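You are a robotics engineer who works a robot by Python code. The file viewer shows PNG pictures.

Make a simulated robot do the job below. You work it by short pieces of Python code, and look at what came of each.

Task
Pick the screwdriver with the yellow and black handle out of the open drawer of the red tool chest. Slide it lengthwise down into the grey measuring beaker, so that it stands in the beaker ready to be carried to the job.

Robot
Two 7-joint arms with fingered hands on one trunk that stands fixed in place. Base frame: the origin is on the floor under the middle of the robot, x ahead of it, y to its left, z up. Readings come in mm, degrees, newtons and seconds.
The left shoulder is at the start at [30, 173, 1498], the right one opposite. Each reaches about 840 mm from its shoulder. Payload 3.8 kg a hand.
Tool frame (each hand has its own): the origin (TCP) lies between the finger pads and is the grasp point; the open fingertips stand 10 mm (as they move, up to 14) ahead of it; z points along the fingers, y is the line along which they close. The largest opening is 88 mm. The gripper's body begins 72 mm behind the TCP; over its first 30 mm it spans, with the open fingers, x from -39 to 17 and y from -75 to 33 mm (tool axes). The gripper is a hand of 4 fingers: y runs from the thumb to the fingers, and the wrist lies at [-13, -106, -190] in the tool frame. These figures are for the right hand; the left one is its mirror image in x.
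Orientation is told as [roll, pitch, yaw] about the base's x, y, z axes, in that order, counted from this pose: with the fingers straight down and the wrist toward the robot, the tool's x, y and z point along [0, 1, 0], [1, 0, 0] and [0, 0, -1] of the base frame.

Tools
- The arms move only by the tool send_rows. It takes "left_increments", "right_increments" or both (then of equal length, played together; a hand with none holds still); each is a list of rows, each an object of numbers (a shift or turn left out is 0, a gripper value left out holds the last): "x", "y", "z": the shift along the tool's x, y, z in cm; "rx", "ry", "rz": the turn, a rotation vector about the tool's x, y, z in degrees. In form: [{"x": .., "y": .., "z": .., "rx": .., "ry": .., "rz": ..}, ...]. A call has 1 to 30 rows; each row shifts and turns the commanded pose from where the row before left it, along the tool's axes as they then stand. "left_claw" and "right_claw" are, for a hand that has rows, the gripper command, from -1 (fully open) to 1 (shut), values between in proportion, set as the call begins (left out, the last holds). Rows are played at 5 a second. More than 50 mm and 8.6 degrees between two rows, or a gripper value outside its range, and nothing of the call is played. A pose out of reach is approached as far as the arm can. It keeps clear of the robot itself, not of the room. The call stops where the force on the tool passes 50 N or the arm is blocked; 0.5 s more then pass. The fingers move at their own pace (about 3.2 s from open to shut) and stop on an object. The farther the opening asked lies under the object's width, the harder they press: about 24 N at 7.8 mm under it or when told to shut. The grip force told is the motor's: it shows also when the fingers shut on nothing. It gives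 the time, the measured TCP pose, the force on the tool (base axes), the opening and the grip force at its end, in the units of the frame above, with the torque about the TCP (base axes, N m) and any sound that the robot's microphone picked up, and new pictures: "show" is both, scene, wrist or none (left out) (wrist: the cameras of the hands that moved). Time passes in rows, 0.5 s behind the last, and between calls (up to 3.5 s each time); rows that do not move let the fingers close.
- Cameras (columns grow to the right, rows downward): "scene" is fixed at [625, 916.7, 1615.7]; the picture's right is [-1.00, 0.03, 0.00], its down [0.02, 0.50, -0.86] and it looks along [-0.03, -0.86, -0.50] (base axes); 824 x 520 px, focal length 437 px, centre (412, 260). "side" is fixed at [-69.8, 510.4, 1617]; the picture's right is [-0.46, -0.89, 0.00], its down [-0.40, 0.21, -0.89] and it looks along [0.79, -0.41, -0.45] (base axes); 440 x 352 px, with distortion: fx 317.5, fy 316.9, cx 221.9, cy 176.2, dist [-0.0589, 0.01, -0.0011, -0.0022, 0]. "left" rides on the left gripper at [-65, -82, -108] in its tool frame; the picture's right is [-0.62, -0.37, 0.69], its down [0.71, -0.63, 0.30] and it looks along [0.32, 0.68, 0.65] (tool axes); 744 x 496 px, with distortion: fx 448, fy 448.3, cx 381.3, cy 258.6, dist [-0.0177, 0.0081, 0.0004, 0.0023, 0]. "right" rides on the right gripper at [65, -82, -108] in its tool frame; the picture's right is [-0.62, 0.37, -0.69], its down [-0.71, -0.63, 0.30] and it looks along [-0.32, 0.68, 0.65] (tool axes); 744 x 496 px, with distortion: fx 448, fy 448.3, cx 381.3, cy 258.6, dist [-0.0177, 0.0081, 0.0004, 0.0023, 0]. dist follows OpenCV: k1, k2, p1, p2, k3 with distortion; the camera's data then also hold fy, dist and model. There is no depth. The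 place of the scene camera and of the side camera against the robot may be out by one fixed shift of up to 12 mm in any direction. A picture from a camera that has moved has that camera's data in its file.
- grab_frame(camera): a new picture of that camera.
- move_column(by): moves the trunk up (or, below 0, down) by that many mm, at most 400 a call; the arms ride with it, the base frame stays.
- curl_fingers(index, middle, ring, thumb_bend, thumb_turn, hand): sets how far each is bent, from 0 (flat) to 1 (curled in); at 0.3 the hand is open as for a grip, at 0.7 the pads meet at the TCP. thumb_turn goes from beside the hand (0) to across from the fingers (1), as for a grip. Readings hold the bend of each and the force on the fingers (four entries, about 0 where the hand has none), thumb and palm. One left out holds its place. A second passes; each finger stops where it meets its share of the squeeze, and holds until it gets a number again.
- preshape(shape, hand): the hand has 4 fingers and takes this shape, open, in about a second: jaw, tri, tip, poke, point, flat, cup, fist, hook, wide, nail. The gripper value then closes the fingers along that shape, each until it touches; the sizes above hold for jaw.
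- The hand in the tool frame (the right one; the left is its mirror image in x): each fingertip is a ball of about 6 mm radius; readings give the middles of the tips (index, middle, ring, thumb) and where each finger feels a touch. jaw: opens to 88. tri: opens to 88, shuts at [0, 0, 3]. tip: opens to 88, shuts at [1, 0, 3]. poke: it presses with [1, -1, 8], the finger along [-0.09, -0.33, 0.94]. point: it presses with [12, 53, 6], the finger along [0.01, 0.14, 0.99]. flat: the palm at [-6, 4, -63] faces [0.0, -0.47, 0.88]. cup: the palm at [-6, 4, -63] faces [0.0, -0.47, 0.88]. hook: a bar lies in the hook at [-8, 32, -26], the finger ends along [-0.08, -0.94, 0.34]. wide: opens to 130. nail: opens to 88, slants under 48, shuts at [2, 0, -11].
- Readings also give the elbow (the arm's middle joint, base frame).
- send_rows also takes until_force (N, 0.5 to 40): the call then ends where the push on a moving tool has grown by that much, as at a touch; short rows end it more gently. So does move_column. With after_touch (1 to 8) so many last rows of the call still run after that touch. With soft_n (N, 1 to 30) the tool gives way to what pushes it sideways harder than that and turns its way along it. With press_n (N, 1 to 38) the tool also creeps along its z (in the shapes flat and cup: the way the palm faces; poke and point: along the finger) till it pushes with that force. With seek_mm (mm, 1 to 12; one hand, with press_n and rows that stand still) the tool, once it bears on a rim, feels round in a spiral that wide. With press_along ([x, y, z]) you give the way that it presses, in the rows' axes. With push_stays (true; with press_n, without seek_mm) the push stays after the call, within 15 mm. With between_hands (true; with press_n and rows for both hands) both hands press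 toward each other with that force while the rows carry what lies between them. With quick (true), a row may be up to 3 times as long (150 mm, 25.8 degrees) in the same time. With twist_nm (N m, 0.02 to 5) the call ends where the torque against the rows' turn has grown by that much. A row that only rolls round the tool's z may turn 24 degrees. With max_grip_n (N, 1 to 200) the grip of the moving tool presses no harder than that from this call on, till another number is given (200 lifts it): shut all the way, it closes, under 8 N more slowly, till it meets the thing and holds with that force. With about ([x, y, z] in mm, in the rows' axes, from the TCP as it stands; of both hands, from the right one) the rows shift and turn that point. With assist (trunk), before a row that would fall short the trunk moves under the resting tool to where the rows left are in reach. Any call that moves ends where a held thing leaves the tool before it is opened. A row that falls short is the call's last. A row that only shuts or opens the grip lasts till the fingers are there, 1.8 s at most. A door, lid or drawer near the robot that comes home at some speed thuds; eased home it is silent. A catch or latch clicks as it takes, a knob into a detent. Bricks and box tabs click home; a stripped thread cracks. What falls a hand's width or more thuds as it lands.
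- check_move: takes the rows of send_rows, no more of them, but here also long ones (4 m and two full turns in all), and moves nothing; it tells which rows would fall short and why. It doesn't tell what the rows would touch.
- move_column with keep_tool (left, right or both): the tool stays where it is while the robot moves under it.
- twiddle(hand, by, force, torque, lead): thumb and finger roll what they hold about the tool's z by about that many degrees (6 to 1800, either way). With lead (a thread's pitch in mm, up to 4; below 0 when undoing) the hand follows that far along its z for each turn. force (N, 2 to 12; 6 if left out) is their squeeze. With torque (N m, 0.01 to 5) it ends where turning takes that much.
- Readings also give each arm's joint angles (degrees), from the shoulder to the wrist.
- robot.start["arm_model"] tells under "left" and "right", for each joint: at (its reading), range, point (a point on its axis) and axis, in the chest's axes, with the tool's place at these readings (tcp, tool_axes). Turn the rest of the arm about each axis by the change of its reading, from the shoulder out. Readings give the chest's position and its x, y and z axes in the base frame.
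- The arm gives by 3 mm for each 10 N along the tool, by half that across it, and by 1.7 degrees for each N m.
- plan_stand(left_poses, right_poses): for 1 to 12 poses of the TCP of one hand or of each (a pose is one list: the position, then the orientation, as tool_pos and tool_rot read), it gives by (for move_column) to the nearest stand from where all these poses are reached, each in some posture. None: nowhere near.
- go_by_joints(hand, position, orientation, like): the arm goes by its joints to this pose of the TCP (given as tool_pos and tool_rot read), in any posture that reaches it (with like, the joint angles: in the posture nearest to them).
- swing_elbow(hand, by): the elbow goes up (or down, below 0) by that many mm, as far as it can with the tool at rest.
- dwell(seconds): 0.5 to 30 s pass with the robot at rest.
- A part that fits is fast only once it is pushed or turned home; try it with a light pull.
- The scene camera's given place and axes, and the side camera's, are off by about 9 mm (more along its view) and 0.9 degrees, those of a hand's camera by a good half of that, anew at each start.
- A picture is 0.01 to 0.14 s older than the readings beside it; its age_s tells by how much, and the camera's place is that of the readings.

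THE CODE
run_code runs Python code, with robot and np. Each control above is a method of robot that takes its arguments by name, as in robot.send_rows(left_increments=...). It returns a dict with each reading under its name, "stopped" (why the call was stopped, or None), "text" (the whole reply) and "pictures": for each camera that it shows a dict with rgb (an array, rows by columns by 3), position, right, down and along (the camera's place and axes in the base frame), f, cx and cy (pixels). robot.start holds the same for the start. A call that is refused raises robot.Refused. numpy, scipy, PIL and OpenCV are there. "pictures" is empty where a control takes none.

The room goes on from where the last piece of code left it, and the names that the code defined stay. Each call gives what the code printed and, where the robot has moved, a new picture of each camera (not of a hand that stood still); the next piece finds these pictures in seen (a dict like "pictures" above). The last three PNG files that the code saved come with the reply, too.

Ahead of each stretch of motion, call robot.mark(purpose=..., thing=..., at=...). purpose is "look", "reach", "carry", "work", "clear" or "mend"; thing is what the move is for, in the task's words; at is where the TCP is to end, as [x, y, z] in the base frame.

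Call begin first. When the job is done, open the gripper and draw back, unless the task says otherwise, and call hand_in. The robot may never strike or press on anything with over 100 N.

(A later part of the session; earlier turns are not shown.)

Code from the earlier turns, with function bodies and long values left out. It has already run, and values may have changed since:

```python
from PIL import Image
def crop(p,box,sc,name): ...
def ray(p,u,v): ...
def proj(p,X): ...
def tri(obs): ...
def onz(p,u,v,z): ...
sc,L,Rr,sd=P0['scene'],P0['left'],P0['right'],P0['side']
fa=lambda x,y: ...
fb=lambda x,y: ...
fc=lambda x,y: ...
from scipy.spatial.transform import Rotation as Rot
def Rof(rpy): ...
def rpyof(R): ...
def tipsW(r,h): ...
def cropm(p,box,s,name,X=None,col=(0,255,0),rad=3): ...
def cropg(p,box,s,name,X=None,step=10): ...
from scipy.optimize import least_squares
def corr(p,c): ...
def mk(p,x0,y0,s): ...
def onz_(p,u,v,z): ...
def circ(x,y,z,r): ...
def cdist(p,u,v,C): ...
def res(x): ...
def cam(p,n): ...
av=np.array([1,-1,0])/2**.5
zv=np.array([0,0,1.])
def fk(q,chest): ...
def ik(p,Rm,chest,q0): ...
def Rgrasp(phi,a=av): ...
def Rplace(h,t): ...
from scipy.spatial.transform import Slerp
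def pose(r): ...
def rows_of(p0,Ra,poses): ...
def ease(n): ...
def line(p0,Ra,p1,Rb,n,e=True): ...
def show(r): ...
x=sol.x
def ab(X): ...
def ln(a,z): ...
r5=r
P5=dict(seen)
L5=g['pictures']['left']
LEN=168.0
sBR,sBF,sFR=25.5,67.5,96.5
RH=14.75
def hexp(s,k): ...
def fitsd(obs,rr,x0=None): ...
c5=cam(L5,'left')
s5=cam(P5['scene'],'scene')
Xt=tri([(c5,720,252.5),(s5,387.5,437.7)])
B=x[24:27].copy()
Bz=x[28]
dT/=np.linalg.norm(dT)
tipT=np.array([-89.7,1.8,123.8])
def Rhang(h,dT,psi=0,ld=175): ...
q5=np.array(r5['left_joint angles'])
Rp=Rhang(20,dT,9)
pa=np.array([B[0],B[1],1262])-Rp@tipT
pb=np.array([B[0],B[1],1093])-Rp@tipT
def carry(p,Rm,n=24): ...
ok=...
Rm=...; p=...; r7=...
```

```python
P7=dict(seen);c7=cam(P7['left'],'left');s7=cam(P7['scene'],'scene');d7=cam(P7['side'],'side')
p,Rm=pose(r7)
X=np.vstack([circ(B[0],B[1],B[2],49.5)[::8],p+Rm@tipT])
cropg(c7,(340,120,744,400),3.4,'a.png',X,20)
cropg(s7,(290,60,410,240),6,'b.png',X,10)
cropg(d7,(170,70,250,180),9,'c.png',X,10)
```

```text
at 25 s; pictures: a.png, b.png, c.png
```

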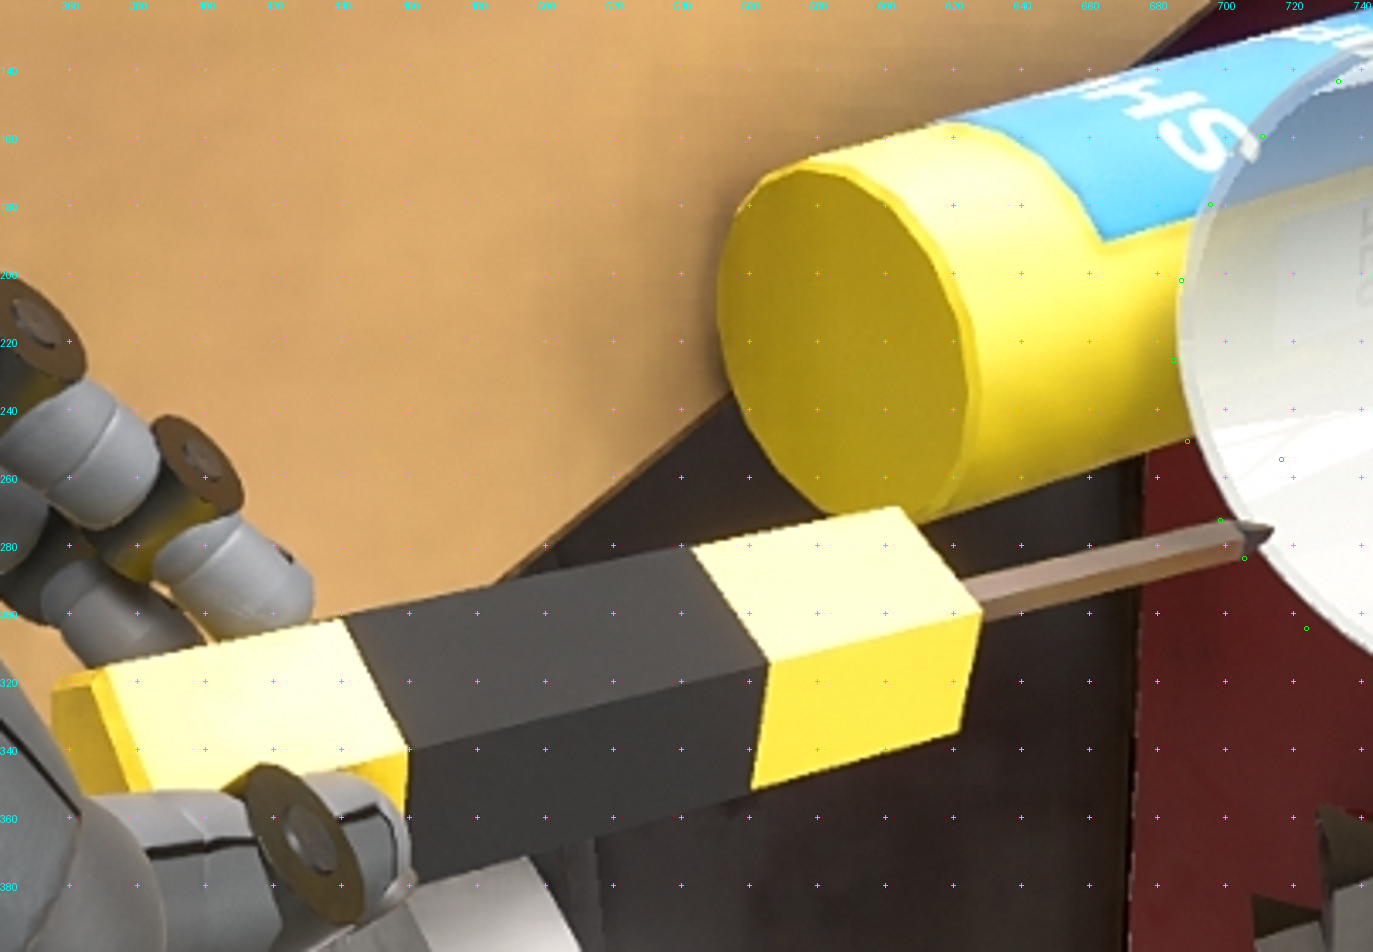

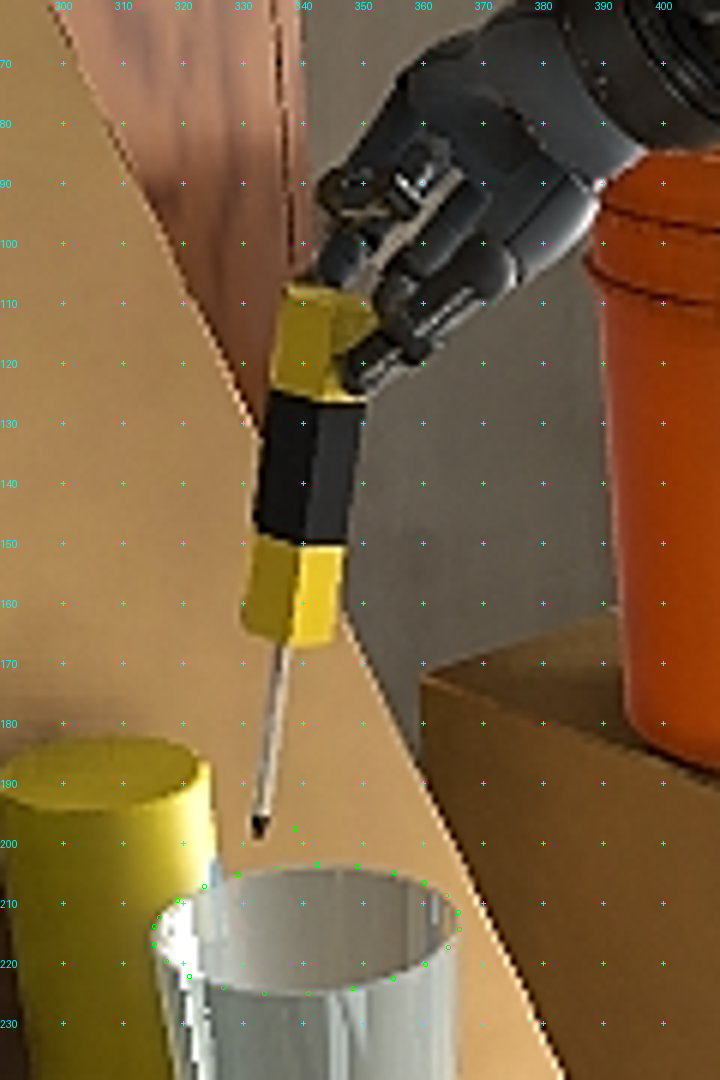

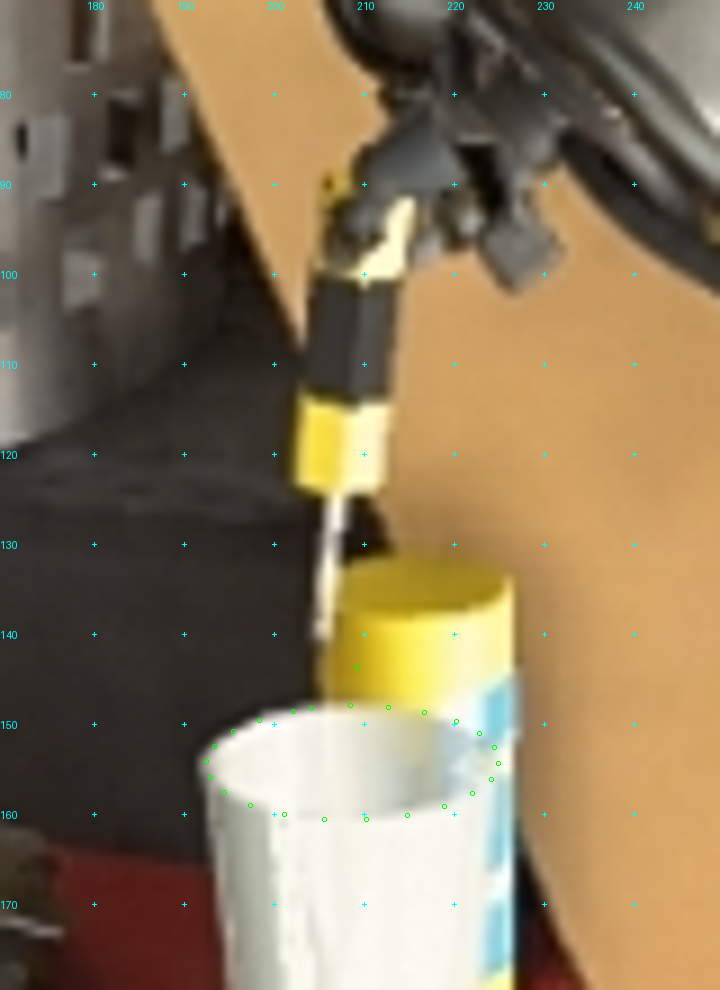

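```python
Xt=tri([(c7,714,275),(s7,332.5,199.5),(d7,205,142)]);print(Xt,tri([(s7,332.5,199.5),(d7,205,142)]),Rm.T@(Xt[0]-p))
obs=[(c7,hexp(sBR,0),(440,301.5),1),(c7,hexp(sBR,1),(459.5,339.5),1),(c7,hexp(sBF,0),(543,281),1),(c7,hexp(sBF,1),(566,314),1),(c7,hexp(sBF,2),(561,351.5),1),
 (c7,hexp(sFR,0),(604,268.5),1),(c7,hexp(sFR,1),(628.3,299.5),1),(c7,hexp(sFR,2),(621.5,334.5),1),(c7,np.array([LEN,0,0]),(714,275),1),(s7,np.array([LEN,0,0]),(332.5,199.5),1),(d7,np.array([LEN,0,0]),(205,142),1)]
o,Q,e=fitsd(obs,r7);print(o.round(1),Q[:,0].round(3),e,'tip',(o+LEN*Q[:,0]).round(1),'world dir',(Rm@Q[:,0]).round(3),'butt',(p+Rm@o).round(1),'tip',(p+Rm@(o+LEN*Q[:,0])).round(1))
print('butt by fixed cams',tri([(s7,344.5,109),(d7,210.5,89.5)]))
print('thumb tip',tri([(s7,349,121.5),(c7,437,368)]),tipsW(r7,'left')[3])
print('thumb IP disc',tri([(s7,359,119.5),(c7,430,367)]),'thumb base low',onz(s7,376,108,1425),p)
```

```text
(array([ 762.4,  141.7, 1264. ]), [2.8, 0.9, 2.8]) (array([ 762.9,  143.2, 1265.3]), [1.4, 1.4]) [-80.43708236  -1.9005735  132.43078797]
[ 10.6  -2.9 -10.4] [-0.557  0.001  0.831] [ 0.6 -0.3  1.   0.1 -0.2 -0.3  0.4  0.1 -0.2  0.1 -1.3  0.2 -0.4 -0.2 -0.7  0.4  0.7  0.4  2.5 -0.8  1.2  1.1] tip [-82.9  -2.8 129.2] world dir [ 0.208  0.031 -0.978] butt [ 723.3  135.9 1428.7] tip [ 758.3  141.1 1264.5]
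butt by fixed cams (array([ 729.6,  137.4, 1429.6]), [0.5, 0.5])
thumb tip (array([ 722.2,  146. , 1409.8]), [0.3, 0.3]) [ 719.51329857  147.56417887 1411.3337631 ]
thumb IP disc (array([ 704.8,  148.1, 1414.7]), [0.7, 0.7]) thumb base low [ 676.5  108.7 1425. ] [ 724.6  132.6 1414. ]
at 25 s; pictures: none, as the robot has not moved
```

```python
p,Rm=pose(r7)
tipW=np.array([762,141.8,1264.3]);buttW=np.array([728.3,137,1429.])
tipT=Rm.T@(tipW-p);dW=(tipW-buttW)/np.linalg.norm(tipW-buttW)
l=np.radians(170);s=np.radians(9);want=-np.array([np.sin(s)*np.cos(l),np.sin(s)*np.sin(l),np.cos(s)])
Rp=Rot.from_rotvec(np.cross(dW,want)).as_matrix()@Rm
pb=np.array([B[0]-1.5,B[1],1093])-Rp@tipT
robot.mark(purpose='carry',thing='screwdriver into the grey measuring beaker',at=[float(v) for v in pb.round()])
r=robot.send_rows(left_increments=rows_of(p,Rm,line(p,Rm,pb+12*zv,Rp,14))); show(r); r8=r; print(pb)
```

```text
stopped None
time 27.9
left_tool_pos [715.3, 140.8, 1256.5]
left_tool_rot [42.1, -3.9, -70.3]
left_force [0.1, 0.0, -0.2]
left_ft_torque [-0.01, -0.01, -0.01]
left_grip_width 18.4
left_gripper_force 23.9
left_bend [0.68, 0.62, 1.0, 0.6, 1.0]
left_finger forces [9.0, 14.1, 0.0, 0.0, 17.3, 0.1]
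left_fingertips [[-7.6, 9.4, 3.2], [6.5, 15.8, 1.7], [21.0, -2.8, -55.2], [-0.3, -15.6, 2.8]]
left_joint angles [22.5, 57.8, 33.7, 74.7, -37.9, 8.9, -72.0]
left_elbow [301.8, 308.1, 1504.3]
chest position [0.9, 0.9, 1398.1]
[('left_touch', [[-4.2, 9.0, 5.1], [5.2, 13.8, 2.1], None, [0.7, -13.6, 3.4]]), ("left joints allow a turn about the tool's z of", [60.0, -140.0])]
[ 718.03581917  136.66095849 1244.5633615 ]
at 28 s; pictures: scene, left, side
```

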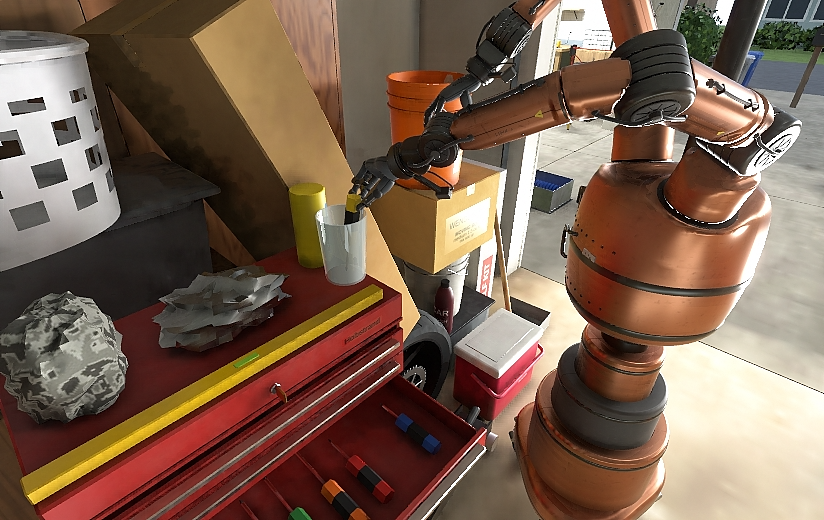

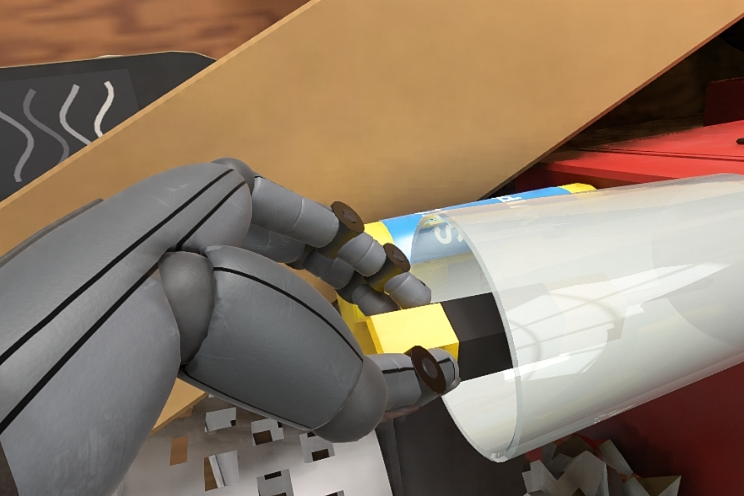

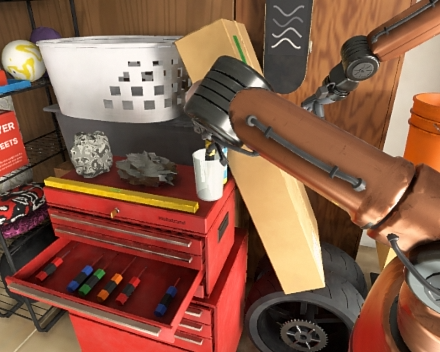

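```python
p,Rm=pose(r8)
r=robot.send_rows(left_increments=rows_of(p,Rm,line(p,Rm,p+16.5*want,Rm,11,False)),until_force=2); show(r); r9=r
```

```text
stopped None
time 30.6
left_tool_pos [719.4, 139.1, 1240.6]
left_tool_rot [42.2, -3.8, -70.2]
left_force [0.2, 0.1, -0.7]
left_ft_torque [0.01, 0.01, 0.0]
left_grip_width 18.4
left_gripper_force 24.3
left_bend [0.68, 0.62, 1.0, 0.6, 1.0]
left_finger forces [8.9, 14.0, 0.0, 0.0, 17.3, 0.0]
left_fingertips [[-7.6, 9.4, 3.2], [6.5, 15.8, 1.7], [21.0, -2.8, -55.2], [-0.3, -15.6, 2.8]]
left_joint angles [22.7, 59.8, 33.6, 73.5, -38.4, 8.1, -72.7]
left_elbow [307.8, 311.3, 1494.1]
chest position [0.9, 0.9, 1398.1]
[('left_touch', [[-4.0, 9.0, 5.4], [6.1, 13.8, 1.9], None, [1.2, -13.3, 2.6]]), ("left joints allow a turn about the tool's z of", [60.0, -180.0])]
at 31 s; pictures: scene, left, side
```

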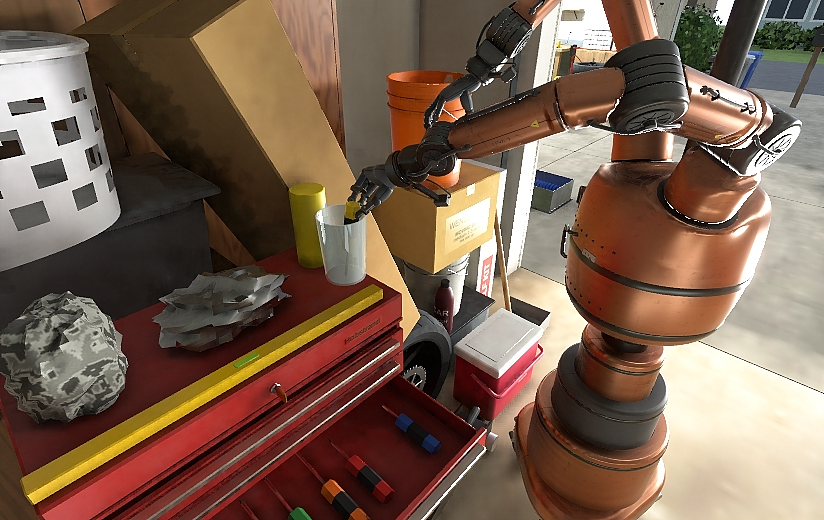

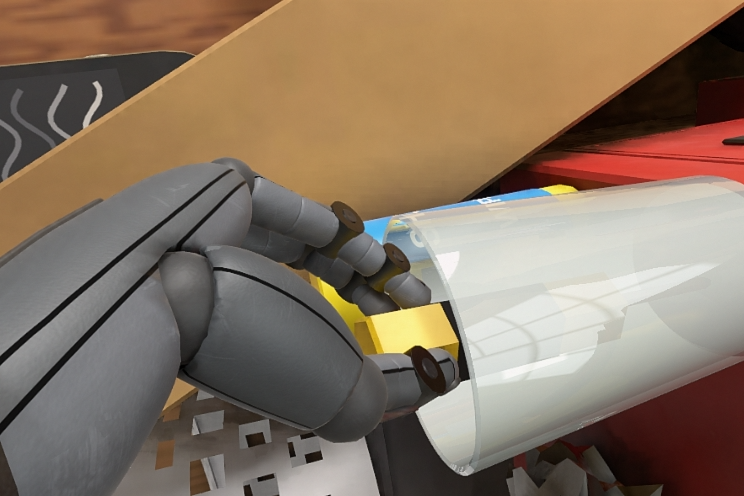

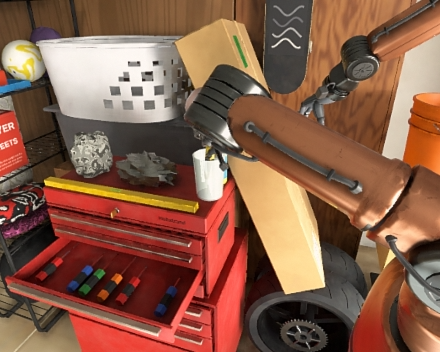

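```python
P9=dict(seen);c9=cam(P9['left'],'left');s9=cam(P9['scene'],'scene')
p,Rm=pose(r9)
X=np.vstack([circ(B[0],B[1],B[2],49.5)[::4],circ(B[0],B[1],Bz,42.1)[::4],p+Rm@tipT,tipsW(r9,'left')])
cropg(c9,(340,160,744,490),3.2,'a.png',X,20)
cropg(s9,(300,160,410,295),8,'b.png',X,10)
print(tipsW(r9,'left').round(1),(p+Rm@tipT).round(1))
```

```text
[[ 719.5  128.6 1233.8]
 [ 730.3  126.5 1244.7]
 [ 697.   137.9 1295.3]
 [ 715.7  154.2 1237.3]] [ 749.4  141.5 1089. ]
at 31 s; pictures: a.png, b.png
```

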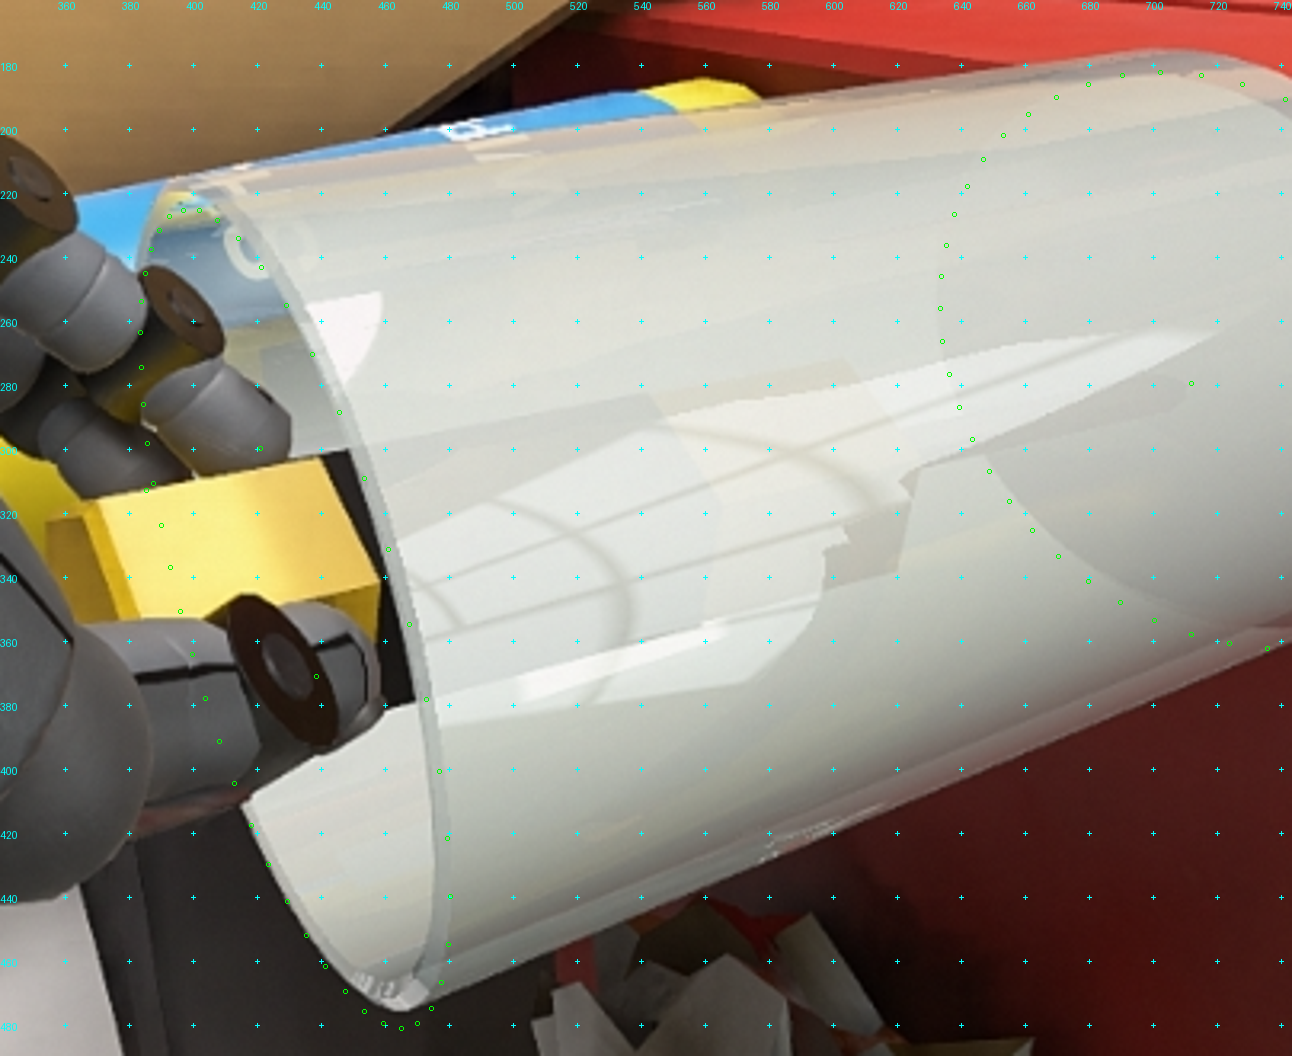

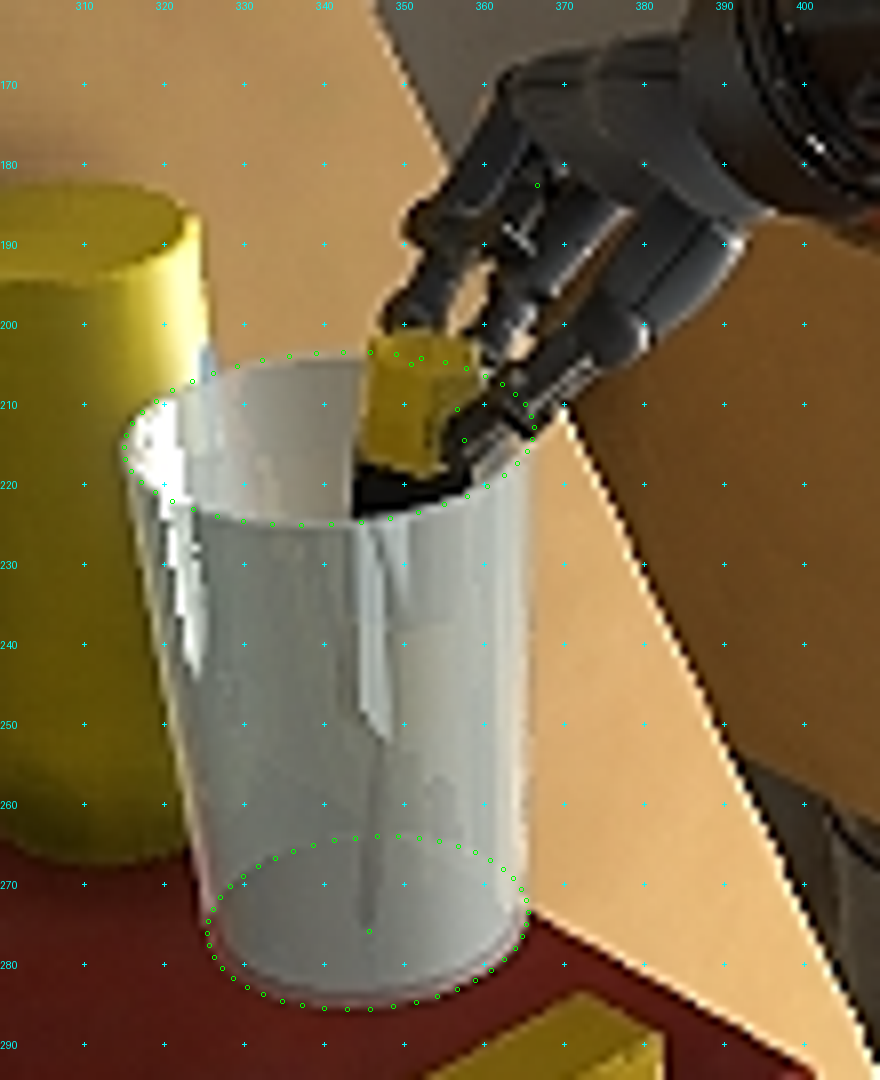

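```python
p,Rm=pose(r9)
END=p+np.array([-140,70,150.])
robot.mark(purpose='clear',thing='screwdriver standing in the grey measuring beaker',at=[float(v) for v in END.round()])
poses=[(p+h*zv,Rm) for h in (0,0.3,1.2,2.8,4.5,6.5,9)]
r=robot.send_rows(left_increments=rows_of(p,Rm,poses),left_claw=0.0); show(r); r10=r; print([l for l in r['text'].splitlines() if 'sound' in l or 'heard' in l])
```

```text
stopped None
time 33.3
left_tool_pos [717.7, 139.6, 1248.8]
left_tool_rot [42.2, -4.0, -70.2]
left_force [0.0, 0.1, 0.1]
left_ft_torque [-0.04, -0.03, 0.01]
left_grip_width 44.2
left_gripper_force 0.0
left_bend [0.5, 0.5, 0.95, 0.5, 1.0]
left_finger forces [0.0, 0.0, 0.0, 0.0, 0.0, 0.0]
left_fingertips [[-8.1, 28.3, 2.4], [7.0, 27.8, 3.5], [21.5, -6.1, -47.1], [0.6, -28.9, 1.6]]
left_joint angles [22.4, 58.9, 33.7, 73.7, -38.2, 8.7, -72.3]
left_elbow [305.6, 310.2, 1497.6]
chest position [0.7, 0.9, 1398.1]
[("left joints allow a turn about the tool's z of", [60.0, -140.0])]
[]
at 33 s; pictures: scene, left, side
```

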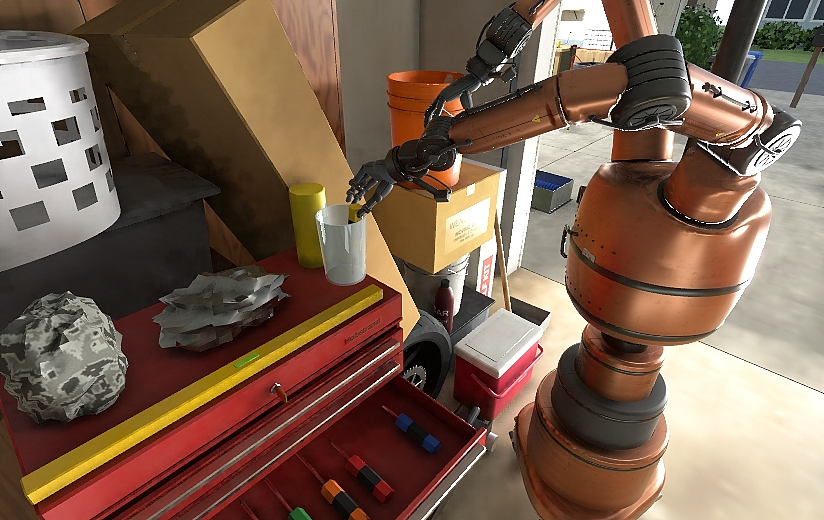

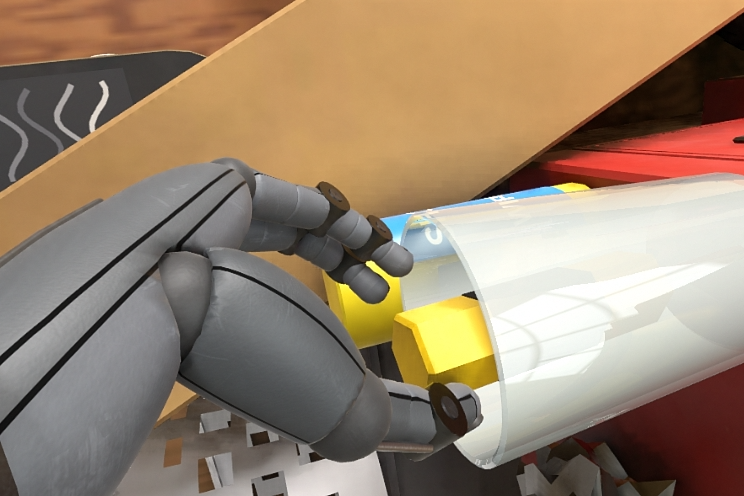

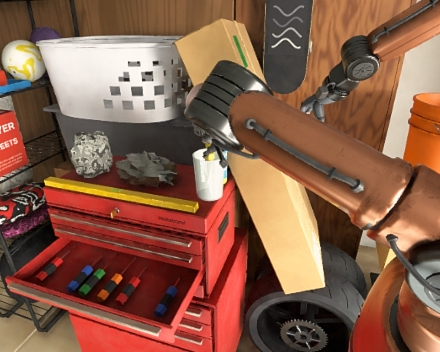

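```python
p,Rm=pose(r10)
END=p+np.array([-120,80,130.])
robot.mark(purpose='clear',thing='screwdriver standing in the grey measuring beaker',at=[float(v) for v in END.round()])
c=p+np.array([0,0,95.])
rows=rows_of(p,Rm,[((1-t)**2*p+2*t*(1-t)*c+t*t*END,Rm) for t in ease(11)])
t=robot.check_move(left_increments=rows)['text'];print(t)
if t.startswith('every row'):
    r=robot.send_rows(left_increments=rows,left_claw=-1); show(r)
```

```text
every row is in reach
left fingertips at the last pose, as now bent (base frame): [[605.0, 192.0, 1374.0], [615.0, 196.0, 1384.0], [581.0, 223.0, 1428.0], [591.0, 247.0, 1376.0]]
stopped None
time 35.9
left_tool_pos [598.0, 222.6, 1378.6]
left_tool_rot [42.3, -3.8, -70.2]
left_force [-0.5, 0.0, 0.3]
left_ft_torque [-0.04, -0.03, 0.02]
left_grip_width 84.3
left_gripper_force 0.1
left_bend [0.31, 0.3, 0.95, 0.32, 0.97]
left_finger forces [0.1, 0.1, 0.2, 0.0, 0.0, 0.0]
left_fingertips [[-7.8, 48.9, 1.8], [7.1, 50.2, 3.8], [21.5, -6.1, -47.1], [0.4, -50.0, 0.8]]
left_joint angles [50.4, 32.5, 56.2, 100.7, -29.4, 14.6, -77.4]
left_elbow [173.9, 383.8, 1602.0]
chest position [0.7, 0.8, 1398.0]
[("left joints allow a turn about the tool's z of", [150.0, -360.0])]
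at 36 s; pictures: scene, left, side
```

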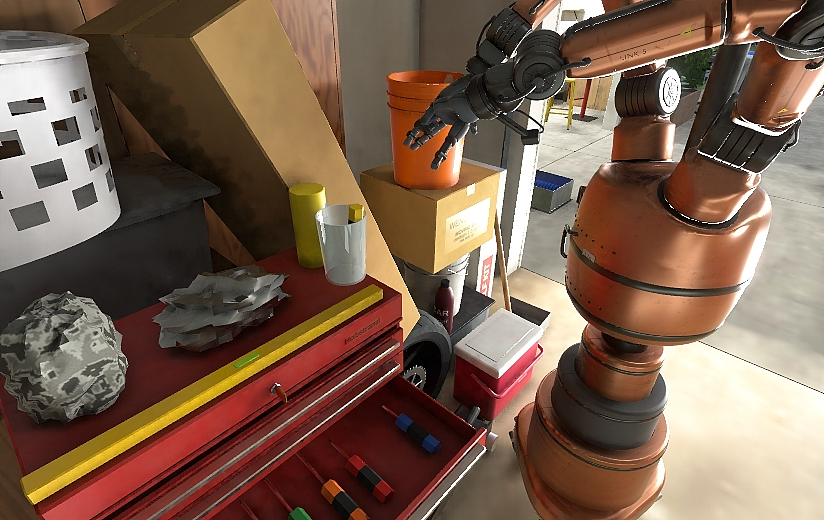

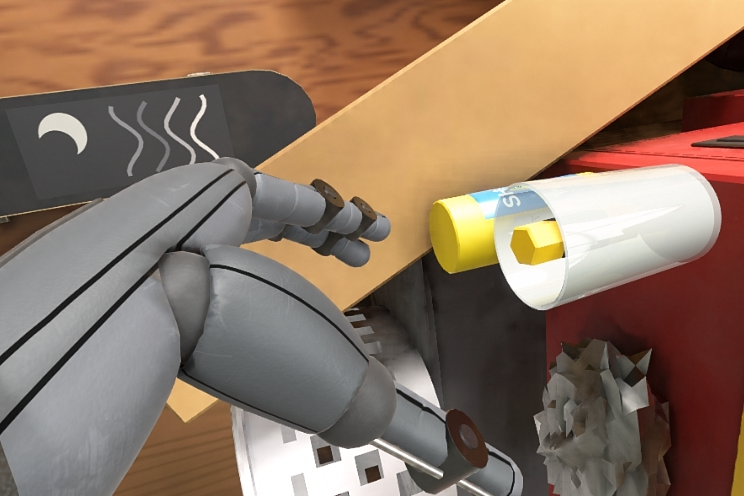

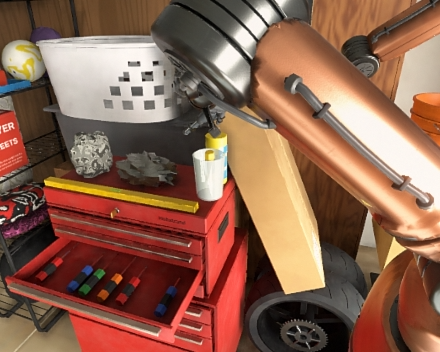

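```python
f=robot.grab_frame(camera='scene')['pictures']['scene']
box=(220,170,510,520)
a=Image.fromarray(sc['rgb']).crop(box);b=Image.fromarray(f['rgb']).crop(box)
d=Image.fromarray(np.clip(np.abs(np.array(a).astype(int)-np.array(b))*3,0,255).astype(np.uint8))
im=Image.new('RGB',(870,350));[im.paste(k,(290*i,0)) for i,k in enumerate((a,b,d))]
im.resize((1740,700),Image.LANCZOS).save('a.png')
crop(f,(295,185,395,295),8,'b.png')
```

```text
at 36 s; pictures: a.png, b.png
```

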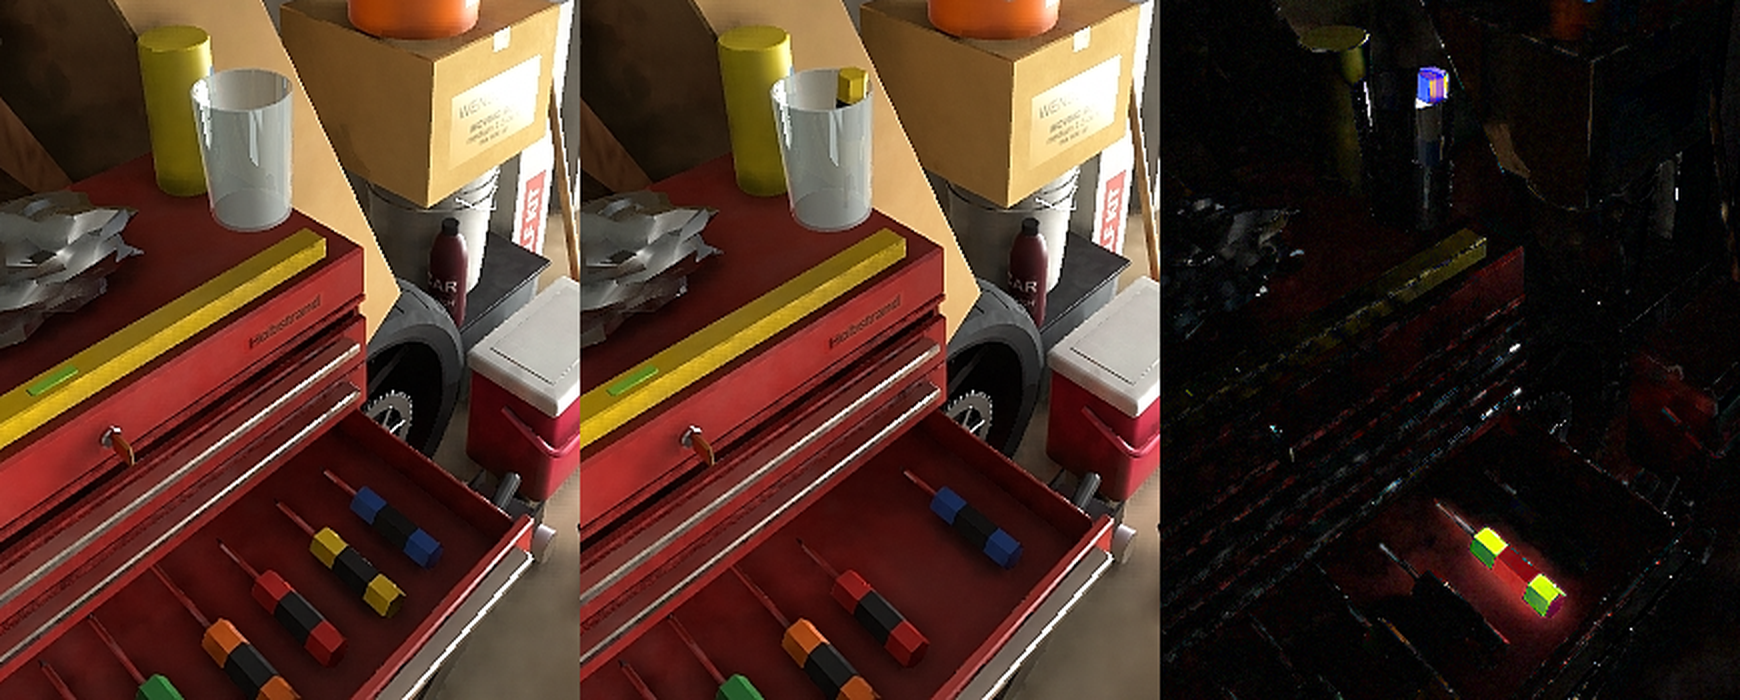

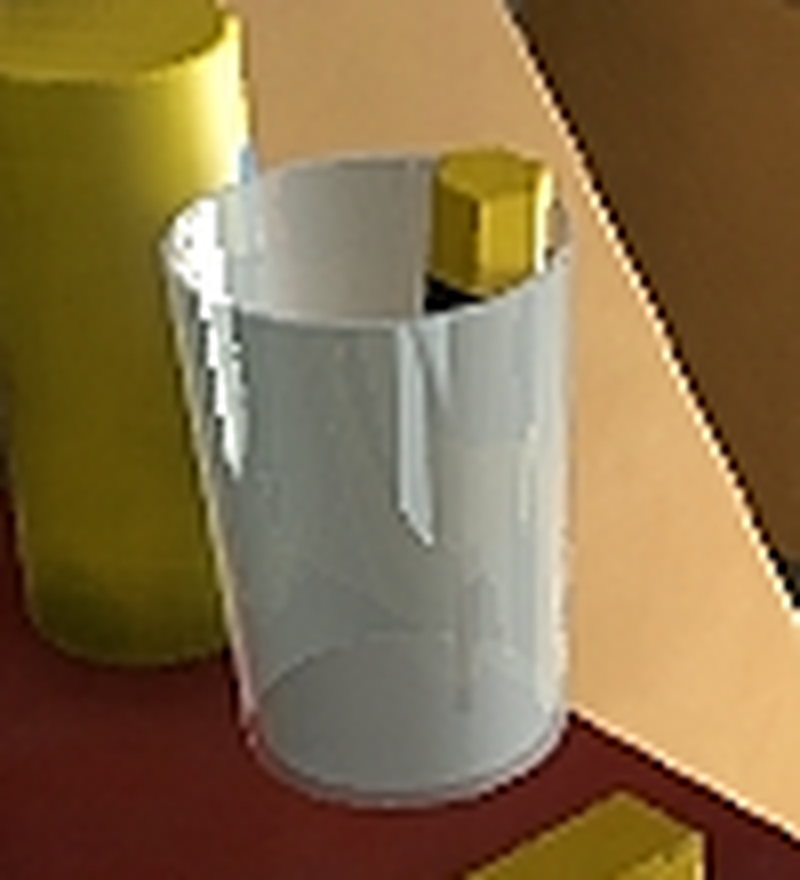

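Request:
hand_in()

```text
Handed in.
```

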